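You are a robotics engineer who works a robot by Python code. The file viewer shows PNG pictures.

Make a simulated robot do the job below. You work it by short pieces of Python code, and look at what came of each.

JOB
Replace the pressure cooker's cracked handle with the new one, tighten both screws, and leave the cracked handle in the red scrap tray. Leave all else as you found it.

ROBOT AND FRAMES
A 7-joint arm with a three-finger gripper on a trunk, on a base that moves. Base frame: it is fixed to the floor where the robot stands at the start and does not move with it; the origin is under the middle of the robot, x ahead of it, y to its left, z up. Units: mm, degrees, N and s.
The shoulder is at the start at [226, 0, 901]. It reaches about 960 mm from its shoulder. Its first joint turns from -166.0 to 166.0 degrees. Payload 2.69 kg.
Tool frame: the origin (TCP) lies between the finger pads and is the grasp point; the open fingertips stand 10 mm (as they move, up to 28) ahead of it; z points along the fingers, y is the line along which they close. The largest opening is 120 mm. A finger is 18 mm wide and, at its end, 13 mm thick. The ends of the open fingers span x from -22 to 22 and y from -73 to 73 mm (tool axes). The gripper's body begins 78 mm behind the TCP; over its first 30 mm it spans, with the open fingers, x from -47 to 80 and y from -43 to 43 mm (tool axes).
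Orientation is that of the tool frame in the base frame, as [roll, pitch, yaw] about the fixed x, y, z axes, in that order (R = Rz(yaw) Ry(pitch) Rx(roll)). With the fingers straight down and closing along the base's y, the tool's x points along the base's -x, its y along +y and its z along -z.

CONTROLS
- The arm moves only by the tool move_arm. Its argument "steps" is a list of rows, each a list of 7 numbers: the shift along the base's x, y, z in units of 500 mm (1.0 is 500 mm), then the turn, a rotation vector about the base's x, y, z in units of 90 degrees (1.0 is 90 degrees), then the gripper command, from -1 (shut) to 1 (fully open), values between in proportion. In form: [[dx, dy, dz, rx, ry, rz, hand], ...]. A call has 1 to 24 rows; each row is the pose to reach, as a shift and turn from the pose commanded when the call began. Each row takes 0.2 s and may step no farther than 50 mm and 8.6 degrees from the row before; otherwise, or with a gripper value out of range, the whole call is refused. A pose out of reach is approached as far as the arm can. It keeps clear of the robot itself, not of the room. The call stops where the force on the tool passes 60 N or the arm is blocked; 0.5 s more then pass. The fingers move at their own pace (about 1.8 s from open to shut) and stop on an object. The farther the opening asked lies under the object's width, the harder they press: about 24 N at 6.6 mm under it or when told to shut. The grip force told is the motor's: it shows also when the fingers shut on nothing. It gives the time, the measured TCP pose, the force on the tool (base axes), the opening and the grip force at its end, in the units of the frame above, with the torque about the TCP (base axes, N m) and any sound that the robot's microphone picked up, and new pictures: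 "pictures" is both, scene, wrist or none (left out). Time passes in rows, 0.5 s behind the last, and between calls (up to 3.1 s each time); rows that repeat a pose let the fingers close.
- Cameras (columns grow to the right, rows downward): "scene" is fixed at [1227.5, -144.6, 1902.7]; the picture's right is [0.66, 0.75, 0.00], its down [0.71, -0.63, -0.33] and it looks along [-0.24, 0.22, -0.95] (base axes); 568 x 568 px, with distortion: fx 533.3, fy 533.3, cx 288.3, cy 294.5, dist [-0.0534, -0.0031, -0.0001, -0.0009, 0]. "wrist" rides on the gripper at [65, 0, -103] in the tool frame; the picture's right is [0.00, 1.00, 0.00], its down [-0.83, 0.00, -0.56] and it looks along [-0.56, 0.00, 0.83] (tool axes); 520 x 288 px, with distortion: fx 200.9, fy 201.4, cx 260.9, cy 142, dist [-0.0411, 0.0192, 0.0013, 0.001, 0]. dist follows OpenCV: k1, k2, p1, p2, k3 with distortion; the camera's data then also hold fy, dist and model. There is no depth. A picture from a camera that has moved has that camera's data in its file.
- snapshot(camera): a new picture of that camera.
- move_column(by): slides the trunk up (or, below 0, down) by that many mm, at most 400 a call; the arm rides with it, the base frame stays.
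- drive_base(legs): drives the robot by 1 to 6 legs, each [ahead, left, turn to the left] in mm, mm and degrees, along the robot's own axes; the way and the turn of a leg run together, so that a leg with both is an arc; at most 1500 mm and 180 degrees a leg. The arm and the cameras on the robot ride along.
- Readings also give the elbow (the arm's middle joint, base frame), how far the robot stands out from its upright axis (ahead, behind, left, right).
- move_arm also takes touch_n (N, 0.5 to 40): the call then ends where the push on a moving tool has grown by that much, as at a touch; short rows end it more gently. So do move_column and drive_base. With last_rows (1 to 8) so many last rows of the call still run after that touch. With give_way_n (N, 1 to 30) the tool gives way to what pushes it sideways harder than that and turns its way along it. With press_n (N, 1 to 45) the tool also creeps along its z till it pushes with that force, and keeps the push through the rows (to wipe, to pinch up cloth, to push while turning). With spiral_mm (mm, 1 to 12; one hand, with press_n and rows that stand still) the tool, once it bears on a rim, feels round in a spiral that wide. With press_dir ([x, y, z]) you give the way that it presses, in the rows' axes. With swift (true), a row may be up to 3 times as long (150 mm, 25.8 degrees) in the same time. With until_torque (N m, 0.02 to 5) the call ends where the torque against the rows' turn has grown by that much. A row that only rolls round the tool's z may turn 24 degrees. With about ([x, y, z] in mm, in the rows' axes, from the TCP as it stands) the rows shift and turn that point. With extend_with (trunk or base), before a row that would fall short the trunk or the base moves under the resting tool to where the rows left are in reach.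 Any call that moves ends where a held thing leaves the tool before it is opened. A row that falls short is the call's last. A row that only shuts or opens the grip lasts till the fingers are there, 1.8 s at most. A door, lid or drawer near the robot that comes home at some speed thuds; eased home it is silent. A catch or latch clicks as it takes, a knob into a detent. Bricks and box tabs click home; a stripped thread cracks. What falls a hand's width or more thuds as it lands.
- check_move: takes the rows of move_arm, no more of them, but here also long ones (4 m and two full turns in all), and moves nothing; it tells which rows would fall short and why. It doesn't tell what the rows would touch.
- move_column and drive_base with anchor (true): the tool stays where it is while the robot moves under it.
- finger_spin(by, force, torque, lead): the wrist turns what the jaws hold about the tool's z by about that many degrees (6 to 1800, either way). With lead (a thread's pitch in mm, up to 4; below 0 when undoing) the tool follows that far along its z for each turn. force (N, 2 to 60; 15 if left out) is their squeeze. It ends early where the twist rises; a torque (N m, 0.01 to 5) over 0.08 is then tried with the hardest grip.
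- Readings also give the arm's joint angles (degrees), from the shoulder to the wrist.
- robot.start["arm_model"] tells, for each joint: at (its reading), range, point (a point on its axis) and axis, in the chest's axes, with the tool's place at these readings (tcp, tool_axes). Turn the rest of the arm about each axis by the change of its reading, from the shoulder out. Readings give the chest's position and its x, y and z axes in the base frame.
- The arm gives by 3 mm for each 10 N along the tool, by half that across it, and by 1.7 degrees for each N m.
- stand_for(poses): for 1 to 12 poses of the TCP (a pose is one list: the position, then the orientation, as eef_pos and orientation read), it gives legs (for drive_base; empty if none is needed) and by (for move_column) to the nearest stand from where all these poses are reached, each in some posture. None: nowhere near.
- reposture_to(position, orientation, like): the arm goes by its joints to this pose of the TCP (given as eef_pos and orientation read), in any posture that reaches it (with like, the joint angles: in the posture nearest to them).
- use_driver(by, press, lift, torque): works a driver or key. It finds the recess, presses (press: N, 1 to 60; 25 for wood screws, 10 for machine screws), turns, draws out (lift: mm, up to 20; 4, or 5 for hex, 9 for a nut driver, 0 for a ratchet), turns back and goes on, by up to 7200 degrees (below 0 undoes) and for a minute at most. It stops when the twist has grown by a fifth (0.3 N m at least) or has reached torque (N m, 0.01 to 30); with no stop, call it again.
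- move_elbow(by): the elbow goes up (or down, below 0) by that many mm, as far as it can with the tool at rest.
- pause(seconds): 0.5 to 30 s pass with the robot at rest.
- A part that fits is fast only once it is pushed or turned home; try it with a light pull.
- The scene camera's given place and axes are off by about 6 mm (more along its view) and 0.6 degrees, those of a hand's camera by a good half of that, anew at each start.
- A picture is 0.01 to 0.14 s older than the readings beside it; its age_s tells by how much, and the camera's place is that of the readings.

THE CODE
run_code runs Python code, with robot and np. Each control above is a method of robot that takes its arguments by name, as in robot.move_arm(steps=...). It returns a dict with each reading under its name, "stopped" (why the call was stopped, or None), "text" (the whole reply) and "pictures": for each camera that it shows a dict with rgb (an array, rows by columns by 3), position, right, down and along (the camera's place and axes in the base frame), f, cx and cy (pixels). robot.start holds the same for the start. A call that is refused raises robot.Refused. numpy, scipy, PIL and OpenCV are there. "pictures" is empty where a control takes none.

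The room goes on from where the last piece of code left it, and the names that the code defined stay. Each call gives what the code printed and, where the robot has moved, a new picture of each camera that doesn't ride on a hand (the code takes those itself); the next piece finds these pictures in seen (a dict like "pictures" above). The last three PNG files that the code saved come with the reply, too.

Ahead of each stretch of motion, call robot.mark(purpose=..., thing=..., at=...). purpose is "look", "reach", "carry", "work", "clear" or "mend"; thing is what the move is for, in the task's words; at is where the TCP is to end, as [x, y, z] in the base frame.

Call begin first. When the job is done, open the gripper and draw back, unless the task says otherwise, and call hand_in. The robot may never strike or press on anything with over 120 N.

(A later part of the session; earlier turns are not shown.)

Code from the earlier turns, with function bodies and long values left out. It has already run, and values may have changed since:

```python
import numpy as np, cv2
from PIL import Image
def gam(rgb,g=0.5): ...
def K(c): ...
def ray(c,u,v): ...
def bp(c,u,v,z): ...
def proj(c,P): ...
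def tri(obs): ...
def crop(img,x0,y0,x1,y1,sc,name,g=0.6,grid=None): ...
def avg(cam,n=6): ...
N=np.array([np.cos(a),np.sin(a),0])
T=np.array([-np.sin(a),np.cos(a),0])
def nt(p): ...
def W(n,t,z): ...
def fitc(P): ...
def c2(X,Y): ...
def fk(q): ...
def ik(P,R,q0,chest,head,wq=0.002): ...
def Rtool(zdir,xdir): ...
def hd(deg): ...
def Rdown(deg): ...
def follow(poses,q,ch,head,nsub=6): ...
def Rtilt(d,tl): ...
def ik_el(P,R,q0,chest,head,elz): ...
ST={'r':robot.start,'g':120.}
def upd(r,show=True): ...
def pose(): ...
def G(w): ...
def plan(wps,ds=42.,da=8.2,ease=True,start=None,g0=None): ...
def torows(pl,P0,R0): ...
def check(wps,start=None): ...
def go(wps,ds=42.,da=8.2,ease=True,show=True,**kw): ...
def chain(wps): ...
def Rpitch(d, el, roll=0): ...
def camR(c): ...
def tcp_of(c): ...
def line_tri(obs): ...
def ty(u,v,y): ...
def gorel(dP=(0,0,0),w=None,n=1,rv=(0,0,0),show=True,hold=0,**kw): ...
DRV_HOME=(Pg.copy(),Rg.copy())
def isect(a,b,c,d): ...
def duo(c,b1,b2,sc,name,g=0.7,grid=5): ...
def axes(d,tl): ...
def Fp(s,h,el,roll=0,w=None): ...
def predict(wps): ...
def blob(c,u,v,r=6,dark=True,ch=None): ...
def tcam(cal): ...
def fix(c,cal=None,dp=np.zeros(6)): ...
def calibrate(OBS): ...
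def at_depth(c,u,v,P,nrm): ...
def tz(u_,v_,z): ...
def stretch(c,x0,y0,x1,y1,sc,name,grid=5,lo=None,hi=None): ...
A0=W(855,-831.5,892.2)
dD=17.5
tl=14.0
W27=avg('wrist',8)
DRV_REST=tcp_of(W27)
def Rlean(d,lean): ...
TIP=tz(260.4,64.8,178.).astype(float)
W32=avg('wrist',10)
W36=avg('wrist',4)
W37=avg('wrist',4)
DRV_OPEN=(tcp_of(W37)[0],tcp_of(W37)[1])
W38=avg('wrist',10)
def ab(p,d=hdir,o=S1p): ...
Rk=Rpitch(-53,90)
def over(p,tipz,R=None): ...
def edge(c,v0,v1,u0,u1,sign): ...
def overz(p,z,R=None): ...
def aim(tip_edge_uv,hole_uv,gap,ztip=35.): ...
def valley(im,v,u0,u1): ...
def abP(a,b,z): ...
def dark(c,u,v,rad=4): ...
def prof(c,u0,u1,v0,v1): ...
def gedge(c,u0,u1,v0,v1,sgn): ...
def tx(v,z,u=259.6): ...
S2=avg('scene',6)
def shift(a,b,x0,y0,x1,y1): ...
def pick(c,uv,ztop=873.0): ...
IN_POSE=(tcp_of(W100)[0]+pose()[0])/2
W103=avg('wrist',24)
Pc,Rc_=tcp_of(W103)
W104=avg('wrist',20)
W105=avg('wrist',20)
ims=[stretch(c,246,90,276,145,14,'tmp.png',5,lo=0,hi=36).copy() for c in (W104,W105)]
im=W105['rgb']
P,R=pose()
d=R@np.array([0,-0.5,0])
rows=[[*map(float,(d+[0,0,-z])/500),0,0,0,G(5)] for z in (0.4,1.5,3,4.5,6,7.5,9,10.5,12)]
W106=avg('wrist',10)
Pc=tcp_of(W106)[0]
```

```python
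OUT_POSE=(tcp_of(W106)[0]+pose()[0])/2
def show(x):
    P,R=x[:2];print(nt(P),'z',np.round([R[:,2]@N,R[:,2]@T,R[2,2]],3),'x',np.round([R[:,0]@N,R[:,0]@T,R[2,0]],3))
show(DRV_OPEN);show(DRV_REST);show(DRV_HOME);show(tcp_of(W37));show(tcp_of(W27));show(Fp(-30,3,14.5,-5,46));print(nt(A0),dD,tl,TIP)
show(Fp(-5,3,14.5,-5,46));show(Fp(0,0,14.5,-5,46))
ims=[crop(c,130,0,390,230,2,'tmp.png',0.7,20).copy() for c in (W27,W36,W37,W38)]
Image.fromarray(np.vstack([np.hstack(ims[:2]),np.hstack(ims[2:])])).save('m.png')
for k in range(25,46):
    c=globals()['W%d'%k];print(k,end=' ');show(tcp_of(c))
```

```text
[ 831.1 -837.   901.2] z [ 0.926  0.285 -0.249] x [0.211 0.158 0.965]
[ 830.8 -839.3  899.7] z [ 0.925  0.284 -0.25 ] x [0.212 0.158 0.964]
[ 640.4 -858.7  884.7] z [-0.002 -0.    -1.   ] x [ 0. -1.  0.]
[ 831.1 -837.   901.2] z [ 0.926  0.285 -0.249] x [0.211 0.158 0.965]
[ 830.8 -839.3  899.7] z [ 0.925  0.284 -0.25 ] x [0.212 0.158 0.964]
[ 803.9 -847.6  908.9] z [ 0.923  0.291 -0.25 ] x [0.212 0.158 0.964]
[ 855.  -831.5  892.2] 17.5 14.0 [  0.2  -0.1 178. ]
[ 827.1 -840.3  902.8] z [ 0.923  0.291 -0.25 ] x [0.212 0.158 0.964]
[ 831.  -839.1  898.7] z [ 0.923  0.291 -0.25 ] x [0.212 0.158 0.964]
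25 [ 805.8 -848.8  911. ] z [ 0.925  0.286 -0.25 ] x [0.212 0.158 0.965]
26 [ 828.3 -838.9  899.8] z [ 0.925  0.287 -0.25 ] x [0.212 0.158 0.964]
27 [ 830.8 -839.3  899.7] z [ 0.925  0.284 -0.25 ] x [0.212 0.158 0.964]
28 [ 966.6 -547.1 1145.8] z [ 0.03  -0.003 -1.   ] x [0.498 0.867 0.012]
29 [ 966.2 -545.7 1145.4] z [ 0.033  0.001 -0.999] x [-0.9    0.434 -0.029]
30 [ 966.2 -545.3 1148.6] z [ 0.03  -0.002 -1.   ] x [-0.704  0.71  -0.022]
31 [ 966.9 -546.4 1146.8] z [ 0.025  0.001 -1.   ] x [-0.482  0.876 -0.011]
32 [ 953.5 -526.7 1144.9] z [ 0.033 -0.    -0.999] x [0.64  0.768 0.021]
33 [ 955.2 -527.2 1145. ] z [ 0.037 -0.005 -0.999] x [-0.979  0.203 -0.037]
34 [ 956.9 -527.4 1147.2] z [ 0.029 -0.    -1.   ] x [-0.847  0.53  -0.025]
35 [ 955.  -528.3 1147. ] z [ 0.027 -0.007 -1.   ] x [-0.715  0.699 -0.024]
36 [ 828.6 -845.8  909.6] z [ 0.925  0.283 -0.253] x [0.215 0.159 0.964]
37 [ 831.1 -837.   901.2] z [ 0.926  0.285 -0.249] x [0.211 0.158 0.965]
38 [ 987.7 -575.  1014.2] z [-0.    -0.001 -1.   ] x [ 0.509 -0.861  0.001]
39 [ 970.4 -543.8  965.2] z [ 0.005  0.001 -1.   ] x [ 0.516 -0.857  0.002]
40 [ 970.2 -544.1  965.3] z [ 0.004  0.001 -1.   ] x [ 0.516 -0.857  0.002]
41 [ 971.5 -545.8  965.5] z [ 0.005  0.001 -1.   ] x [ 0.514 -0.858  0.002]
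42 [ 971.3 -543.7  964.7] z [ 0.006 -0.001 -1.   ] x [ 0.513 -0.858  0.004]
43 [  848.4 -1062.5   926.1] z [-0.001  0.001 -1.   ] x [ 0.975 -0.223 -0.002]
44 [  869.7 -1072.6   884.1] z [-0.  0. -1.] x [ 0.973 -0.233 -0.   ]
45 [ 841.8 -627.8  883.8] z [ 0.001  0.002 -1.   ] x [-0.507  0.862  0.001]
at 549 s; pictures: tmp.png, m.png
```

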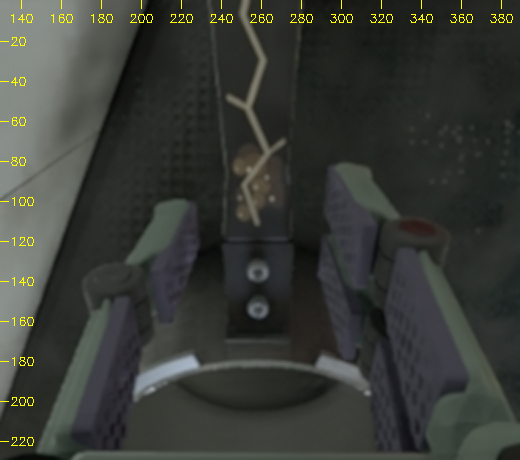

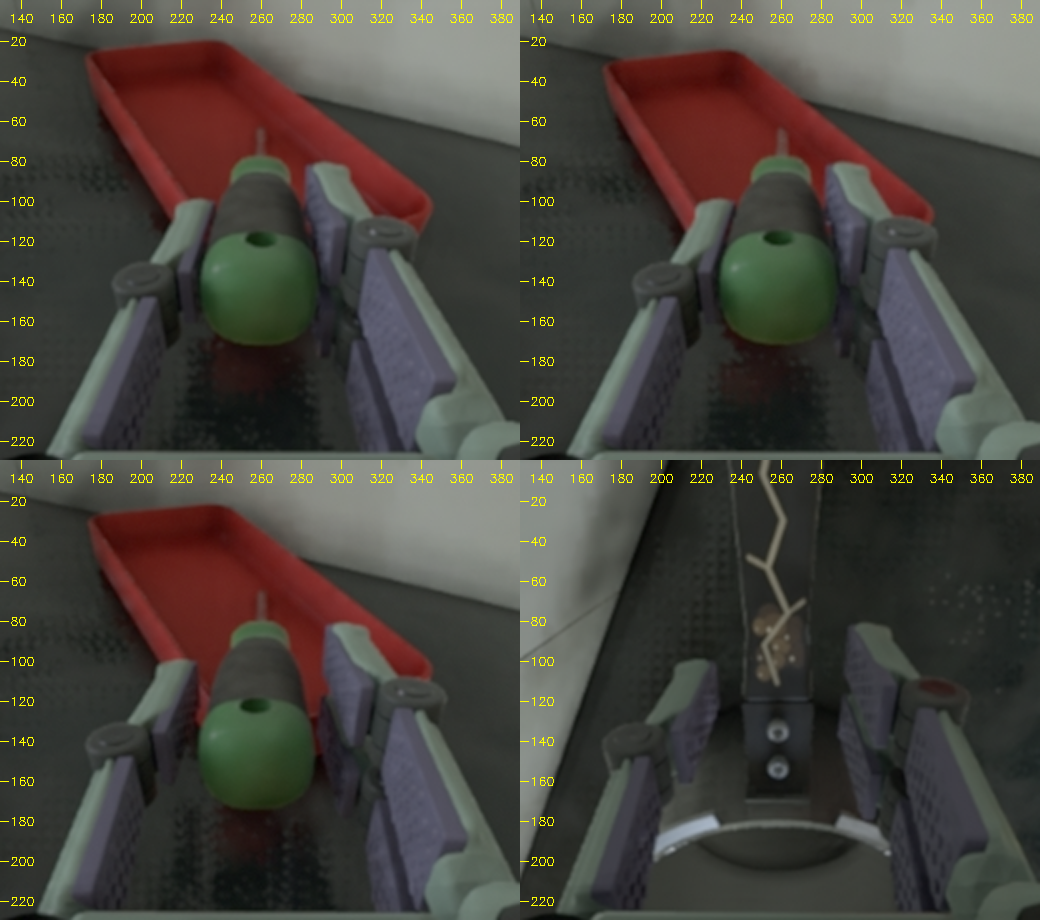

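```python
Rd=Rpitch(17.3,14.4,-5)
Pd=W(830.6,-836.0,899.3)
Pap=Pd-26*Rd[:,2]+3*Rd[:,0]
P,R=pose()
wps=[(P+[0,0,15],R,18),(W(925,-615,1040),Rpitch(-28,80),26),(W(835,-755,1020),Rpitch(8,46,-2),40),(W(795,-835,955),Rpitch(17,21,-5),46),(Pap,Rd,46)]
print(nt(Pap));print(chain(wps+[(Pd,Rd)]));predict(wps)
```

```text
[ 807.2 -843.   908.7]
every row is in reach
[ 14. 110. -85.  70. -73. 101.  91.] el [ 677.2 -745.  1163.2] wr [ 971.2 -550.4 1244.3]
[ 17. 112. -83.  74. -74. 101.  85.] el [ 665.6 -757.4 1173.2] wr [ 952.7 -555.  1259.6]
[ 23. 113. -81.  80. -74. 100.  79.] el [ 645.2 -782.4 1180.6] wr [ 925.5 -571.4 1269. ]
[ 29. 113. -78.  87. -76.  99.  72.] el [ 621.7 -808.8 1183.7] wr [ 896.5 -590.8 1272.1]
[ 36. 113. -75.  95. -78.  96.  68.] el [ 594.  -836.9 1181.7] wr [ 862.1 -610.  1268.4]
[ 43. 111. -72. 103. -81.  92.  63.] el [ 561.9 -865.2 1174. ] wr [ 825.2 -632.9 1260.9]
[ 50. 108. -69. 110. -85.  87.  58.] el [ 527.3 -891.2 1160. ] wr [ 789.4 -658.9 1250.5]
[ 57. 105. -66. 116. -88.  83.  51.] el [ 490.6 -914.  1139.2] wr [ 755.2 -687.7 1237.3]
[ 64. 100. -65. 121. -91.  79.  43.] el [ 452.4 -932.  1111.5] wr [ 723.1 -718.8 1221.7]
[ 70.  94. -63. 125. -93.  75.  34.] el [ 413.8 -943.8 1077.7] wr [ 693.4 -752.  1203.9]
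[ 76.  88. -63. 128. -94.  71.  24.] el [ 375.1 -948.1 1037.4] wr [ 664.5 -786.5 1182.2]
[ 83.  79. -64. 131. -95.  65.  13.] el [ 330.  -941.   981.8] wr [ 630.4 -825.6 1147.1]
[ 90.  70. -67. 131. -94.  60.  -1.] el [ 292.8 -919.3  922. ] wr [ 601.3 -864.7 1102.7]
[ 95.  60. -71. 129. -91.  56. -16.] el [ 274.9 -889.8  866.8] wr [ 585.7 -894.6 1051.9]
[ 98.  52. -76. 127. -91.  52. -27.] el [ 274.2 -856.9  818. ] wr [ 586.8 -907.1  992.9]
[100.  48. -78. 125. -91.  51. -32.] el [ 276.  -842.4  800.2] wr [ 589.5 -910.8  967.2]
at 549 s; pictures: scene
```

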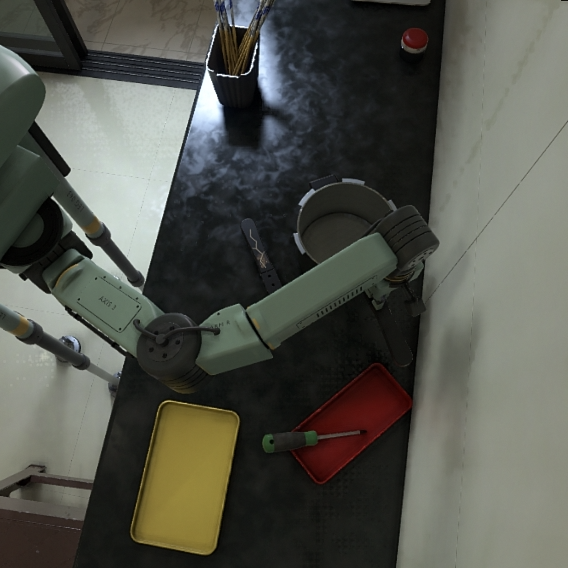

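```python
robot.mark(purpose="clear",thing="second screw",at=list(map(float,pose()[0]+[0,0,15])))
ST['g']=11
r=gorel(w=17,n=1,hold=1,show=False)
W107=avg('wrist',8)
robot.mark(purpose="reach",thing="screwdriver",at=list(map(float,Pd)))
P,R=pose()
wps=[(P+[0,0,15],R,18),(W(925,-615,1040),Rpitch(-28,80),26),(W(835,-765,1020),Rpitch(8,46,-2),40),(W(800,-843,955),Rpitch(17,21,-5),48)]
r=go(wps)
W108=avg('wrist',4)
stretch(W107,240,90,280,155,14,'w2.png',5,lo=0,hi=70)
crop(W108,130,0,390,230,4,'w.png',0.7,20)
```

```text
t 552.8 stop None P [ 801.1 -842.9  955.1] z [ 0.892  0.272 -0.36 ] x [0.315 0.196 0.928] F [ 0.1 -0.7  0.3] M [0.02 0.02 0.01] w 48.1 0.1 q [95.3, 58.4, -71.2, 127.1, -90.2, 55.4, -20.9] el [ 279.  -883.   854.3]
   extra {"joints allow a turn about the tool's z of": [190.0, -150.0]}
at 553 s; pictures: scene, w2.png, w.png
```

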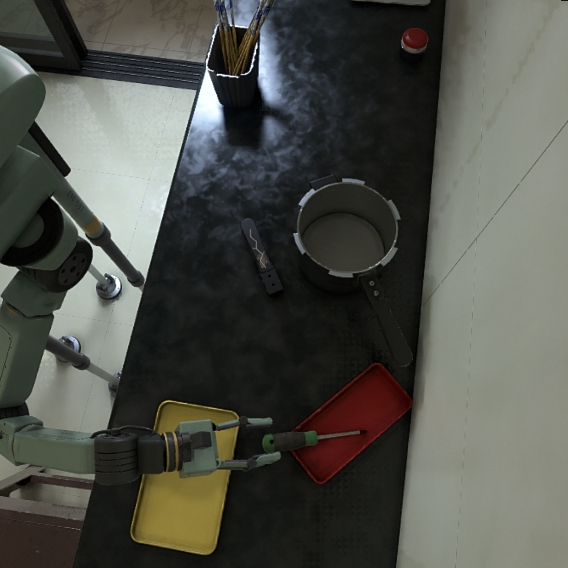

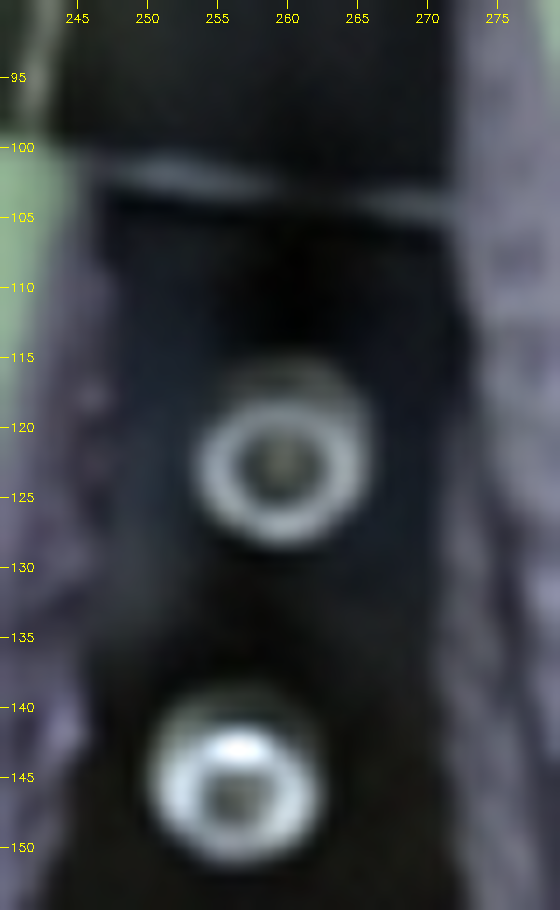

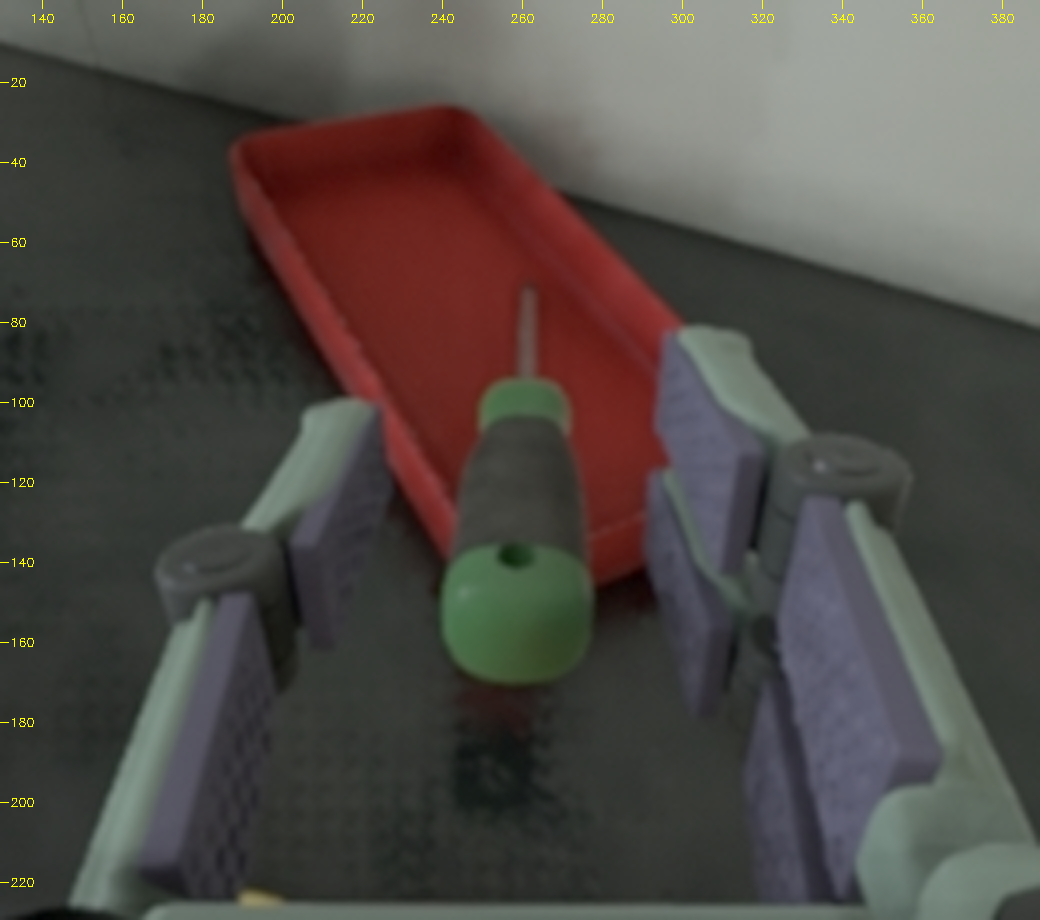

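```python
r=go([(Pap+[0,0,4],Rd,47),(Pd-6*Rd[:,2]+2*Rd[:,0],Rd,45)],ds=20)
W109=avg('wrist',4);show(tcp_of(W109))
ims=[crop(c,190,20,360,190,3,'tmp.png',0.7,10).copy() for c in (W27,W37,W109)]
Image.fromarray(np.hstack(ims)).save('m.png')
def greenbox(c):
    im=c['rgb'];m=((im[...,1]>im[...,0]*1.25)&(im[...,1]>im[...,2]*1.25)&(im[...,1]>35)).astype(np.uint8)
    m[:, :222]=0;m[:,296:]=0;m[200:]=0
    n,l,st,ce=cv2.connectedComponentsWithStats(m)
    return [(np.round(ce[i],1).tolist(),st[i].tolist()) for i in np.argsort(-st[:,4])[1:3]]
for c in (W27,W37,W109): print(greenbox(c))
```

```text
t 554.2 stop None P [ 824.6 -837.5  902.1] z [ 0.923  0.289 -0.255] x [0.218 0.154 0.964] F [-0.2 -0.5 -0.1] M [-0.03  0.01 -0.01] w 45.5 0.0 q [96.8, 48.1, -78.6, 124.2, -93.4, 49.7, -30.8] el [ 291.2 -845.3  802.3]
   extra {"joints allow a turn about the tool's z of": [200.0, -140.0]}
[ 824.1 -836.9  901.9] z [ 0.922  0.29  -0.256] x [0.22  0.153 0.963]
[([256.0, 138.8], [231, 116, 51, 49, 1934]), ([258.0, 83.3], [248, 80, 23, 9, 127])]
[([254.8, 140.3], [230, 119, 53, 47, 1779]), ([257.4, 85.7], [247, 82, 23, 10, 125])]
[([258.6, 137.1], [233, 113, 53, 51, 2043]), ([260.3, 82.3], [250, 79, 23, 9, 119])]
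at 554 s; pictures: scene, tmp.png, m.png
```

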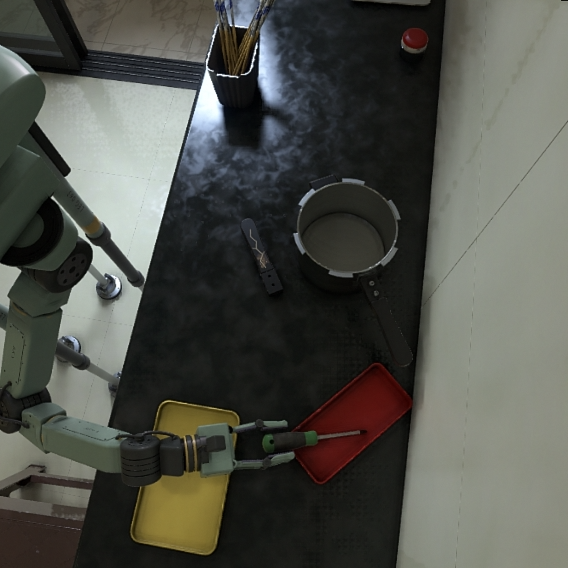

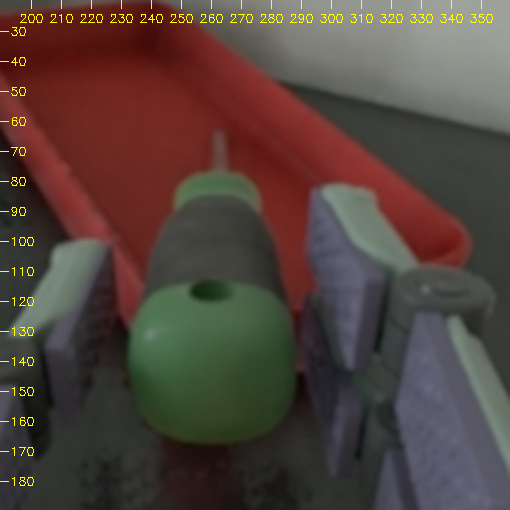

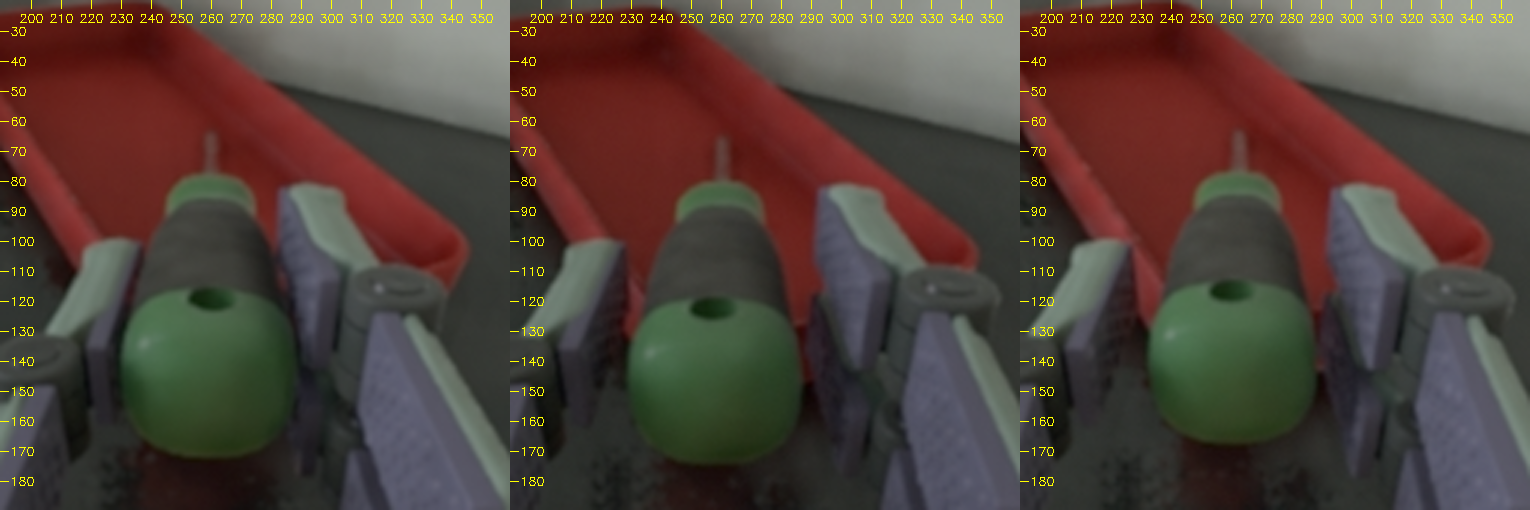

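```python
P,R=pose()
r=gorel(R@np.array([-1.6,0.6,5.6]),n=2,touch_n=3,show=False)
print(r['stopped'])
r=gorel(w=0,n=1,hold=2)
W110=avg('wrist',6);show(tcp_of(W110))
ims=[crop(c,210,40,310,190,5,'tmp.png',0.7,10).copy() for c in (W27,W110)]
Image.fromarray(np.hstack(ims)).save('m.png')
```

```text
None
t 556.2 stop None P [ 831.  -836.3  901.4] z [ 0.925  0.29  -0.246] x [0.209 0.153 0.966] F [-0.1 -0.6  0.8] M [-0.01 -0.    0.01] w 31.4 24.1 q [96.1, 47.8, -78.8, 123.7, -93.8, 48.9, -31.1] el [ 293.7 -843.5  798.9]
   extra {'mean force': [0.24, -0.2, 0.4], "joints allow a turn about the tool's z of": [200.0, -140.0]}
[ 831.3 -836.5  900.8] z [ 0.925  0.289 -0.247] x [0.209 0.155 0.966]
at 556 s; pictures: scene, tmp.png, m.png
```

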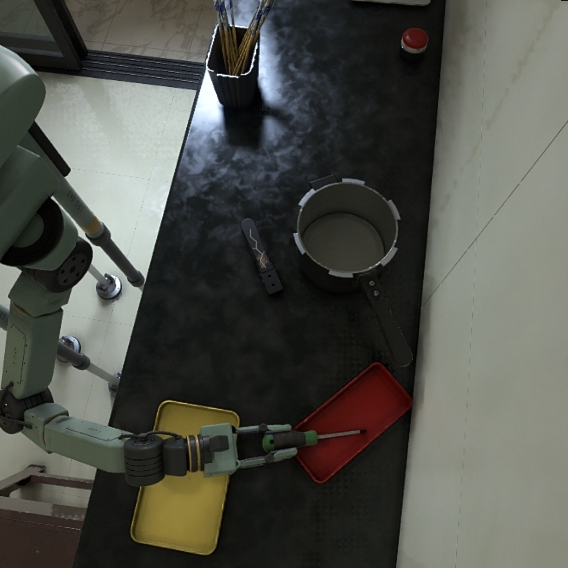

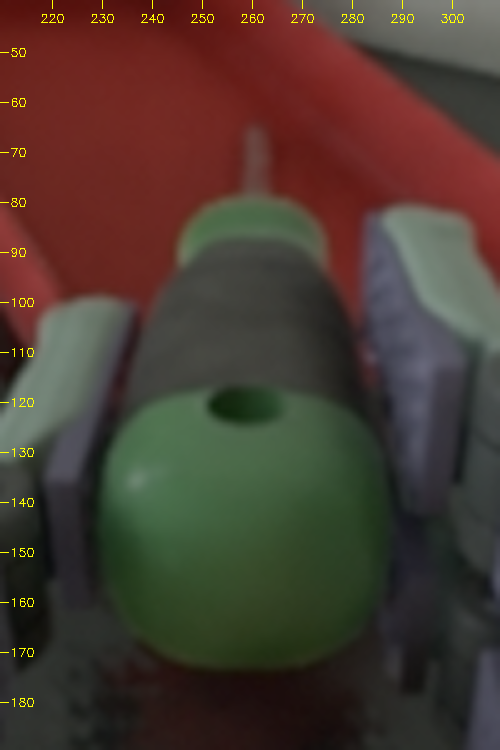

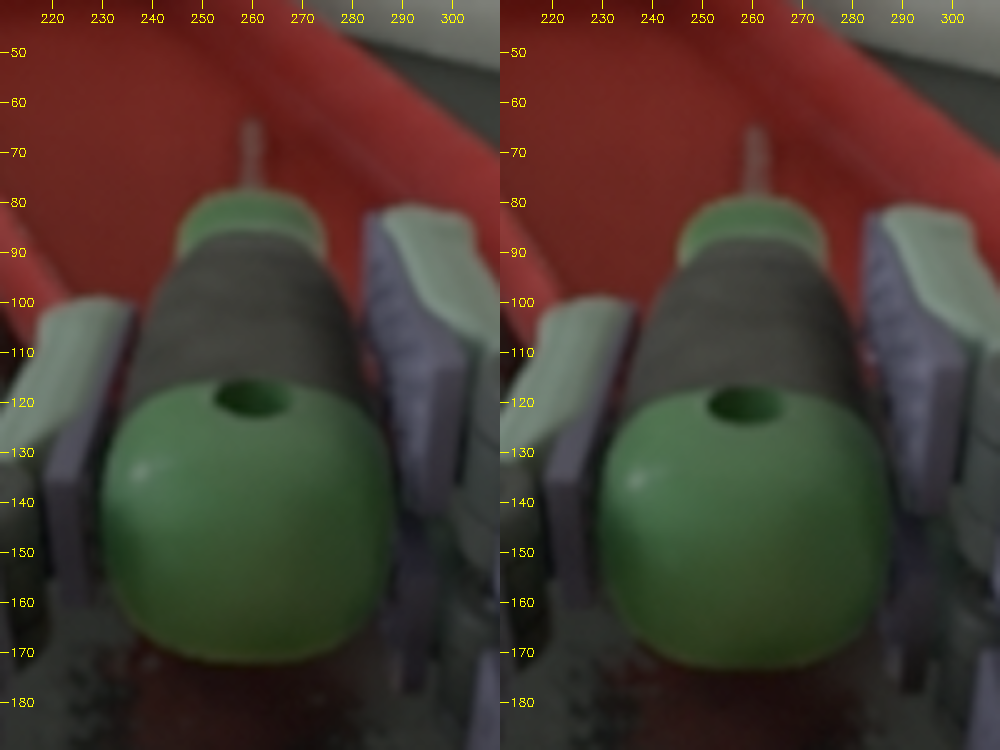

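```python
DRV_REST2=((tcp_of(W110)[0]+pose()[0])/2,pose()[1])
Pc,Rc_=tcp_of(W107)
s_out=OUT_POSE+Rk@tz(259.5,123.3,24.5);s_in=OUT_POSE+Rk@tz(256.3,146.3,24.5);print(nt(s_out),nt(s_in),nt(IN_POSE+Rk@np.array([-6.2,0,24.5])))
s_in=(s_in+IN_POSE+Rk@np.array([-6.2,0,24.5]))/2
TIP2=np.array([-0.6,0.3,178.])
Rv=Rlean(55,2)
Pv=s_in+[0,0,9]-Rv@TIP2;print(nt(Pv))
robot.mark(purpose="carry",thing="screwdriver",at=list(map(float,Pv)))
ST['g']=0
P,R=pose()
wps=[(P+[0,0,35],Rpitch(17,16,-5),0),(W(808,-848,1015),Rpitch(19,30,-3),0),(W(820,-790,1115),Rpitch(35,66),0),(W(880,-680,1158),Rpitch(52,86),0),(Pv+W(-14,-28,0)-W(0,0,0)+[0,0,10],Rv,0),(Pv,Rv,0)]
print(chain(wps))
for p_,R_,_ in plan(wps): print(nt(p_+R_@TIP2),end=' ')
```

```text
[ 970.4 -545.6  966. ] [ 960.  -527.7  966. ] [ 960.2 -526.   966. ]
[ 954.  -526.2 1152.9]
every row is in reach
[ 995.  -786.1  875.5] [ 985.7 -789.4  899.7] [ 964.  -797.1  918.3] [ 945.1 -795.   929.3] [ 929.6 -787.   935.1] [ 914.8 -777.1  939.8] [ 900.4 -766.   944.2] [ 886.  -754.5  949.3] [ 875.7 -741.6  956.9] [ 876.7 -719.8  967.1] [ 882.  -696.   975.5] [ 887.2 -672.5  980.3] [ 903.3 -640.8  982.4] [ 919.6 -607.8  983.9] [ 935.9 -574.9  984.8] [ 952.8 -541.5  981.8] [ 960.1 -526.9  975. ]
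at 556 s; pictures: scene
```

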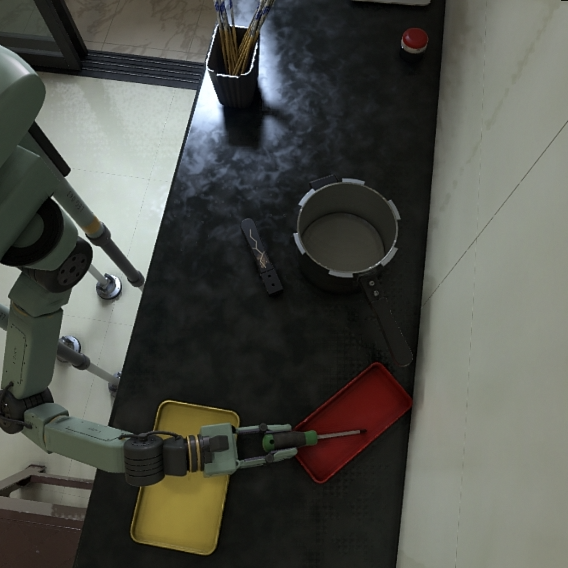

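```python
r=go(wps)
W111=avg('wrist',12);show(tcp_of(W111))
ims=[stretch(c,240,45,290,90,12,'tmp.png',5).copy() for c in (W32,W111)]
Image.fromarray(np.hstack(ims)).save('m.png')
P,R=pose();print('tip',nt(P+R@TIP2))
```

```text
t 560.1 stop None P [ 952.4 -524.2 1152.6] z [ 0.033 -0.002 -0.999] x [0.576 0.817 0.017] F [-0.2  0.7 -0.9] M [ 0.01  0.01 -0.06] w 31.4 23.7 q [7.5, 122.3, -82.0, 55.9, -67.1, 112.0, -18.8] el [ 664.4 -692.9 1231.8]
   extra {"joints allow a turn about the tool's z of": [190.0, -150.0]}
[ 952.7 -526.4 1151.8] z [ 0.032 -0.002 -0.999] x [0.578 0.816 0.017]
tip [ 958.1 -525.2  974.7]
at 560 s; pictures: scene, tmp.png, m.png
```

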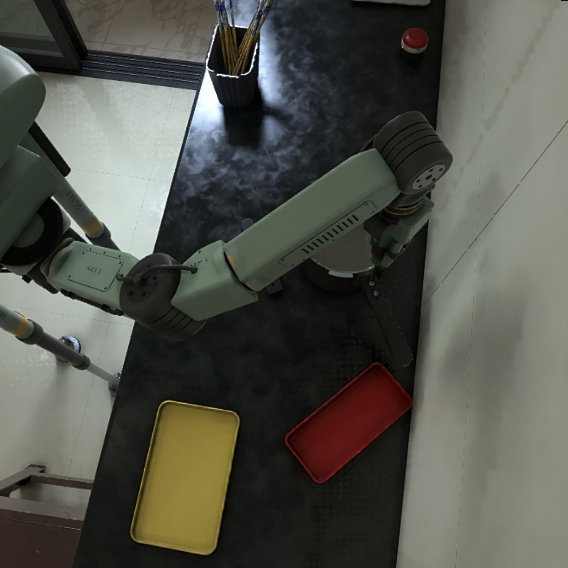

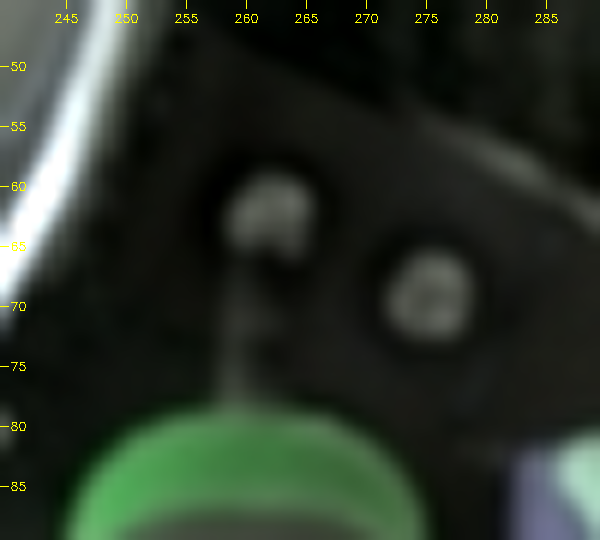

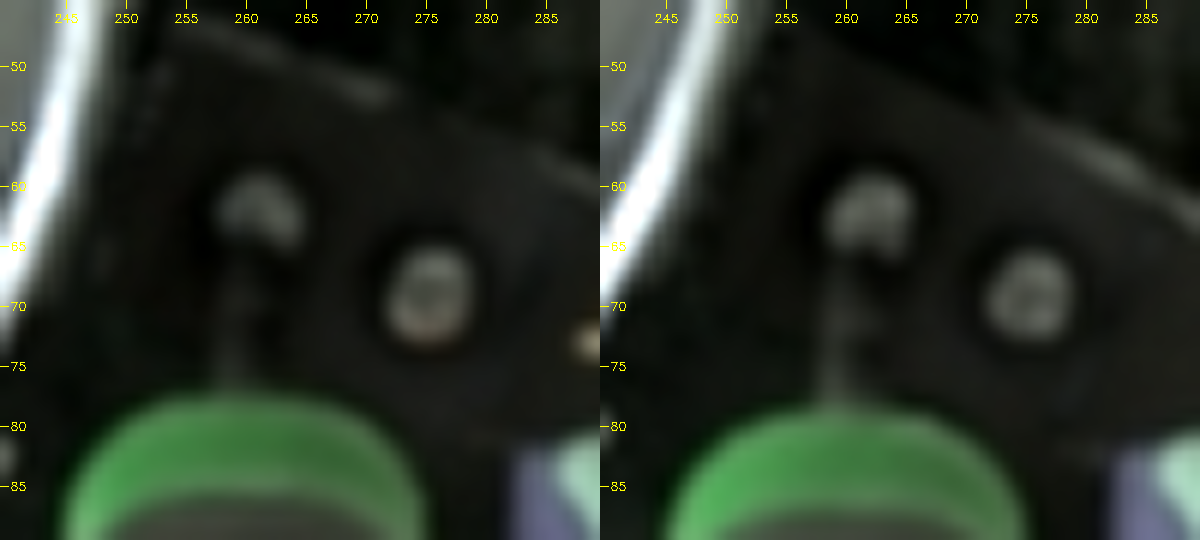

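```python
print('screw',tz(262.0,62.7,186),'tip',tz(260.6,65.6,178),'outer',tz(275.4,69.1,186.5))
print('ref screw',tz(261.1,62.7,182),'ref tip',tz(260.3,64.8,178))
ims=[stretch(c,250,52,272,84,18,'tmp.png',5).copy() for c in (W27,W110,W111)]
Image.fromarray(np.hstack(ims)).save('m.png')
```

```text
screw [  1.3   2.1 186. ] tip [ -0.9   0.2 178. ] outer [ -7.5  21.1 186.5]
ref screw [  2.1   0.9 182. ] ref tip [  0.2  -0.2 178. ]
at 560 s; pictures: tmp.png, m.png
```

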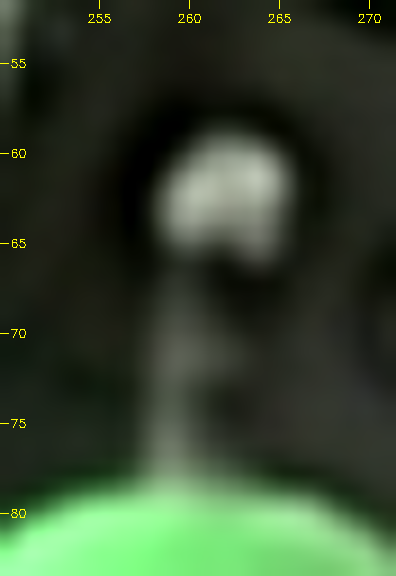

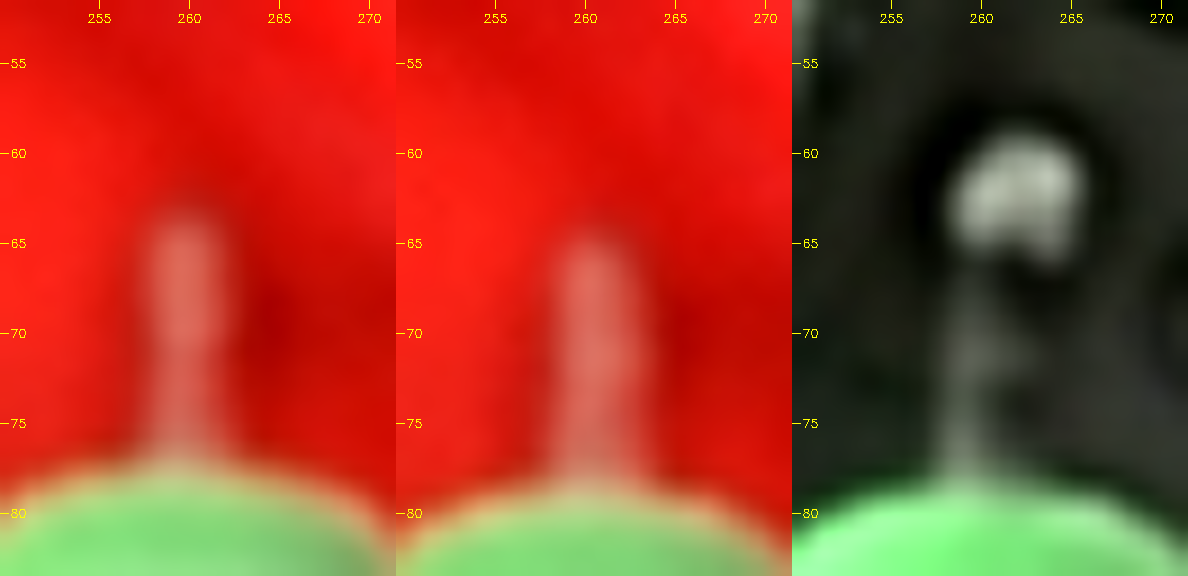

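```python
P,R=pose()
robot.mark(purpose="work",thing="inner screw",at=list(map(float,P+R@np.array([2.1,1.7,10]))))
r=gorel(R@np.array([2.1,1.7,3.0]),n=1,touch_n=3)
W112=avg('wrist',8)
ims=[stretch(c,245,50,285,85,14,'tmp.png',5).copy() for c in (W111,W112)]
Image.fromarray(np.hstack(ims)).save('m.png')
```

```text
t 560.7 stop None P [ 954.6 -524.7 1149. ] z [ 0.032  0.001 -0.999] x [0.578 0.816 0.019] F [ 0.3 -0.9 -2. ] M [-0.03 -0.   -0.01] w 31.4 24.1 q [7.1, 122.0, -82.3, 55.4, -67.4, 111.8, -19.1] el [ 666.1 -691.1 1229. ]
   extra {"joints allow a turn about the tool's z of": [190.0, -150.0]}
at 561 s; pictures: scene, tmp.png, m.png
```

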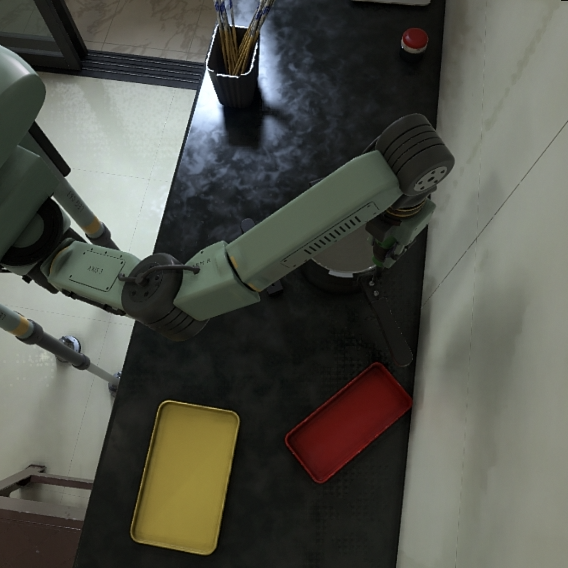

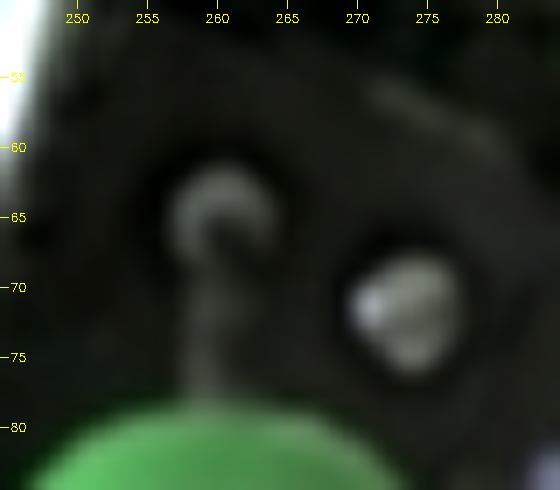

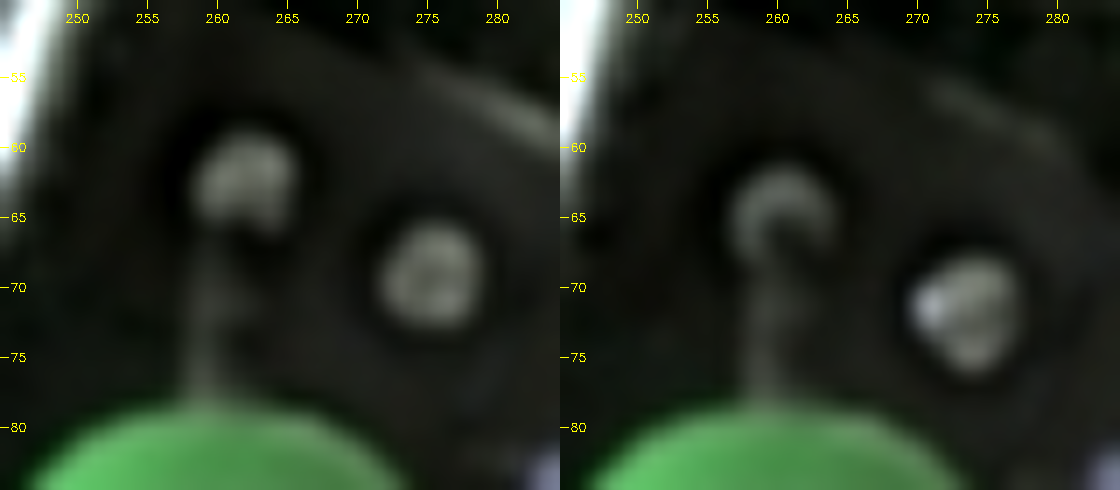

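```python
r=upd(robot.use_driver(by=2400,press=10,lift=4))
print(r['text'][:900])
W113=avg('wrist',8);show(tcp_of(W113))
P,R=pose();print('tip',nt(P+R@TIP2))
stretch(W113,220,20,310,100,10,'w2.png',5)
S3=avg('scene',4);print('pot',shift(S2,S3,290,215,325,262))
```

```text
t 619.8 stop None P [ 953.9 -526.8 1146.8] z [ 0.035 -0.008 -0.999] x [-0.035 -0.999  0.007] F [-0.1  1.  -1.4] M [-0.03 -0.02 -0.01] w 31.4 23.7 q [8.3, 124.9, -87.9, 57.0, -62.2, 108.4, 126.6] el [ 659.  -693.4 1245.1]
   extra {'turned': 656.0}
t: 619.8
eef_pos: [1072.9, 190.9, 1146.8]
orientation: [-178.0, -0.4, -53.0]
ft_force: [-0.7, 0.7, -1.4]
wrist_torque: [-0.01, -0.03, -0.01]
grip_width: 31.4
grip_force: 23.7
joint angles: [8.3, 124.9, -87.9, 57.0, -62.2, 108.4, 126.6]
elbow: [948.5, -124.1, 1245.1]
trunk travel left (down, up): [-612.0, 1.0]
robot x, y, heading: [448.5, -291.7, 19.5]
stands out: [794.0, 306.0, 306.0, 306.0]
chest position: [570.1, -250.4, 1037.2]
chest axes: [[0.9419, 0.336, -0.0001], [-0.336, 0.9419, 0.0], [0.0001, 0.0, 1.0]]
turned: 656.0
[ 954.1 -526.9 1145.8] z [ 0.033 -0.008 -0.999] x [-0.034 -0.999  0.007]
tip [ 959.8 -527.7  968.9]
Traceback (most recent call last):
  File "code168", line 7, in <module>
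    S3=avg('scene',4);print('pot',shift(S2,S3,290,215,325,262))
                                  ~~~~~^^^^^^^^^^^^^^^^^^^^^^^
  File "code146", line 6, in shift
    cc,wm=cv2.findTransformECC(A,B,wm,cv2.MOTION_TRANSLATION,(3,100,1e-6),None,1);return round(cc,3),np.round(wm[:,2],2)
          ~~~~~~~~~~~~~~~~~~~~^^^^^^^^^^^^^^^^^^^^^^^^^^^^^^^^^^^^^^^^^^^^^^^^^^^
cv2.error: OpenCV(4.12.0) /io/opencv/modules/video/src/ecc.cpp:589: error: (-7:Iterations do not converge) The algorithm stopped before its convergence. The correlation is going to be minimized. Images may be uncorrelated or non-overlapped in function 'findTransformECC'
at 620 s; pictures: scene, w2.png
```

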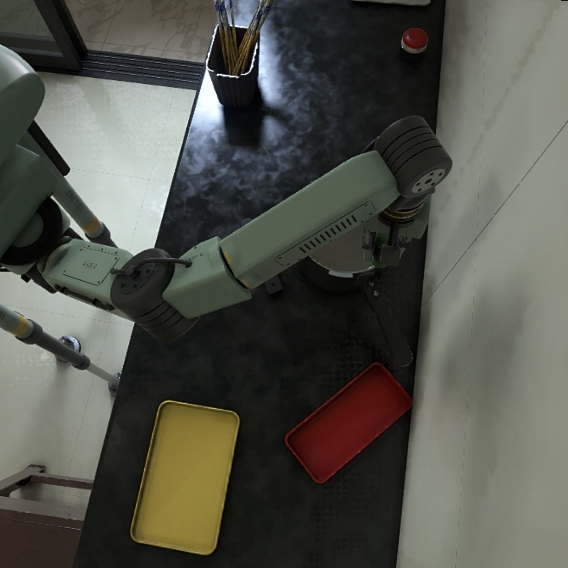

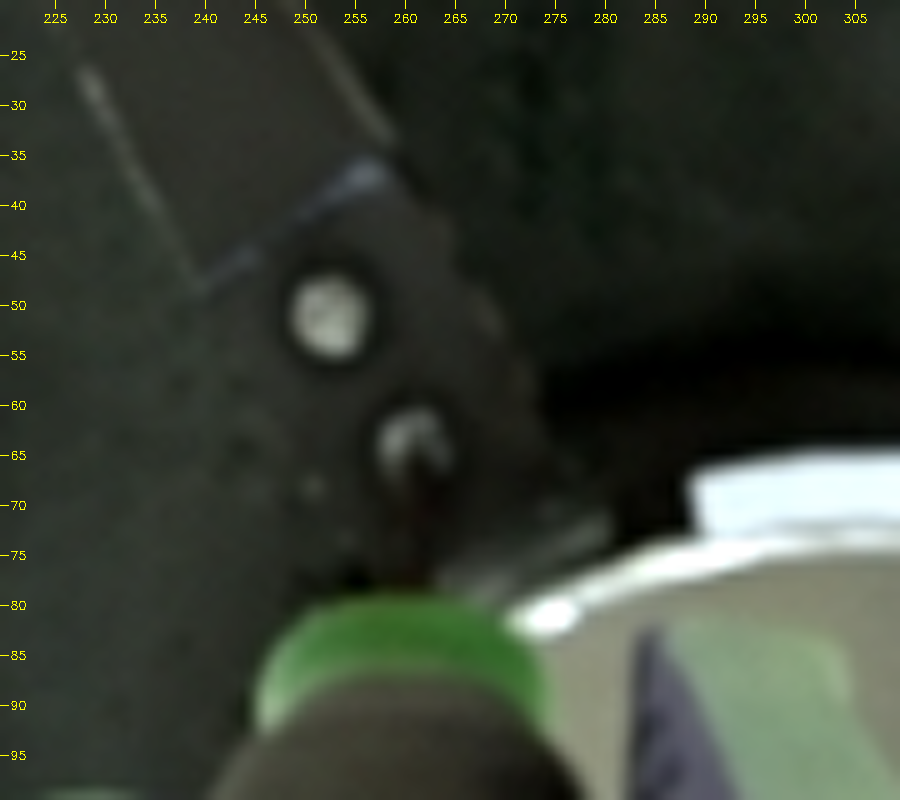

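```python
r=upd(robot.use_driver(by=2400,press=10,lift=4))
print(r['text'][:200]); print([l for l in r['text'].split('\n') if not l.split(':')[0] in ('t','eef_pos','orientation','ft_force','wrist_torque','grip_width','grip_force','joint angles','elbow','trunk travel left (down, up)','robot x, y, heading','stands out','chest position','chest axes')])
W114=avg('wrist',8);show(tcp_of(W114))
P,R=pose();print('tip',nt(P+R@TIP2))
stretch(W114,220,20,310,100,10,'w2.png',5)
```

```text
t 673.9 stop None P [ 954.4 -526.6 1143.6] z [ 0.038 -0.009 -0.999] x [ 0.314 -0.949  0.021] F [ 0.5  0.2 -0.8] M [-0.01 -0.04 -0.02] w 31.4 24.5 q [8.9, 124.9, -88.1, 58.1, -61.8, 107.4, 106.6] el [ 657.2 -693.9 1245.2]
   extra {'turned': 912.0}
t: 673.9
eef_pos: [1073.1, 191.4, 1143.6]
orientation: [-178.1, -1.2, -32.7]
ft_force: [0.3, 0.5, -0.8]
wrist_torque: [0.02, -0.04, -0.02]
grip_width: 31.4
grip_force: 24.5
joint angles: [8.9, 124.9, 
['turned: 912.0']
[ 954.6 -527.1 1143.5] z [ 0.038 -0.006 -0.999] x [ 0.314 -0.949  0.018]
tip [ 960.7 -527.8  965.7]
at 674 s; pictures: scene, w2.png
```

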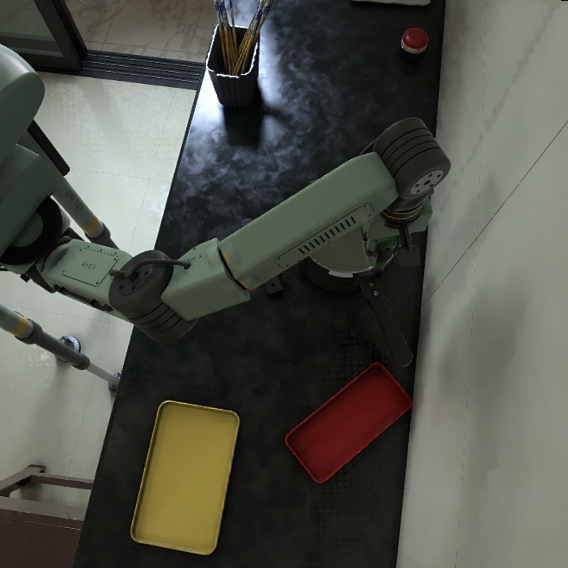

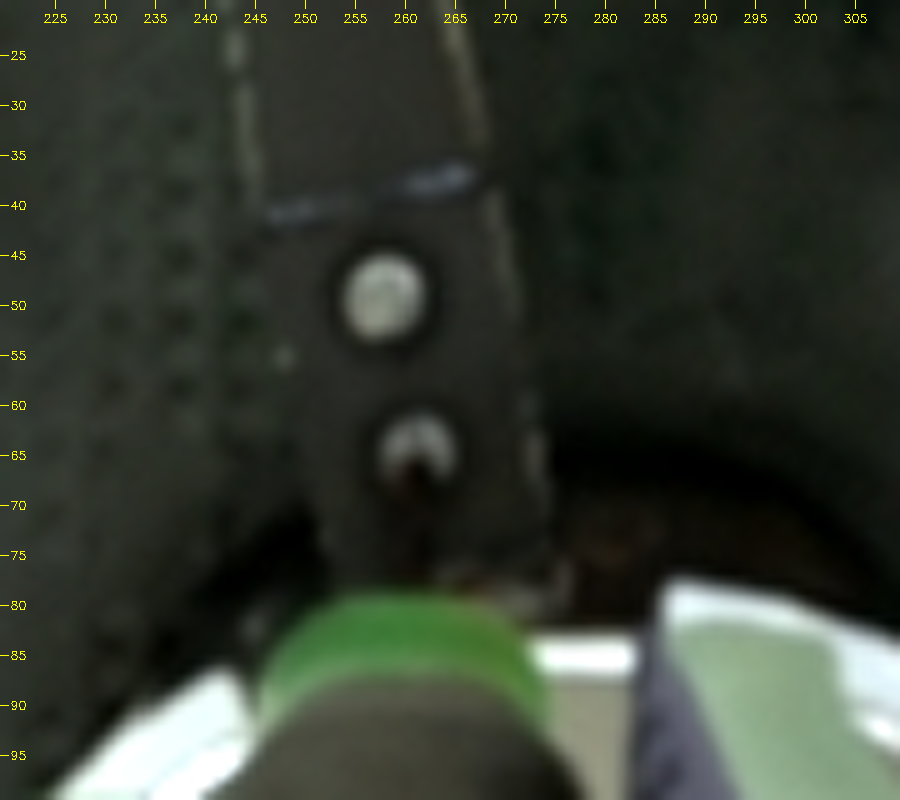

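```python
r=upd(robot.use_driver(by=1200,press=10,lift=4))
def extra(r): print([l for l in r['text'].split('\n') if not l.split(':')[0] in ('t','eef_pos','orientation','ft_force','wrist_torque','grip_width','grip_force','joint angles','elbow','trunk travel left (down, up)','robot x, y, heading','stands out','chest position','chest axes')])
extra(r)
W115=avg('wrist',8);show(tcp_of(W115))
P,R=pose();print('tip',nt(P+R@TIP2))
stretch(W115,220,20,310,100,10,'w2.png',5)
S4=avg('scene',4)
print('handle',shift(S3,S4,375,300,420,370))
```

```text
t 696.1 stop the twist has grown P [ 954.9 -525.2 1140.2] z [ 0.037 -0.005 -0.999] x [ 0.945 -0.325  0.037] F [-1.6 -0.5  2.3] M [0.01 0.09 0.01] w 31.4 24.1 q [9.3, 123.7, -86.5, 59.1, -63.1, 107.5, 54.9] el [ 657.8 -695.2 1238.2]
   extra {'turned': 315.0}
['turned: 315.0', 'stopped: the twist has grown']
[ 954.3 -526.1 1139.2] z [ 0.04  -0.004 -0.999] x [ 0.945 -0.326  0.039]
tip [ 960.8 -526.2  962.3]
handle (0.955, array([-0.15,  0.04], dtype=float32))
at 696 s; pictures: scene, w2.png
```

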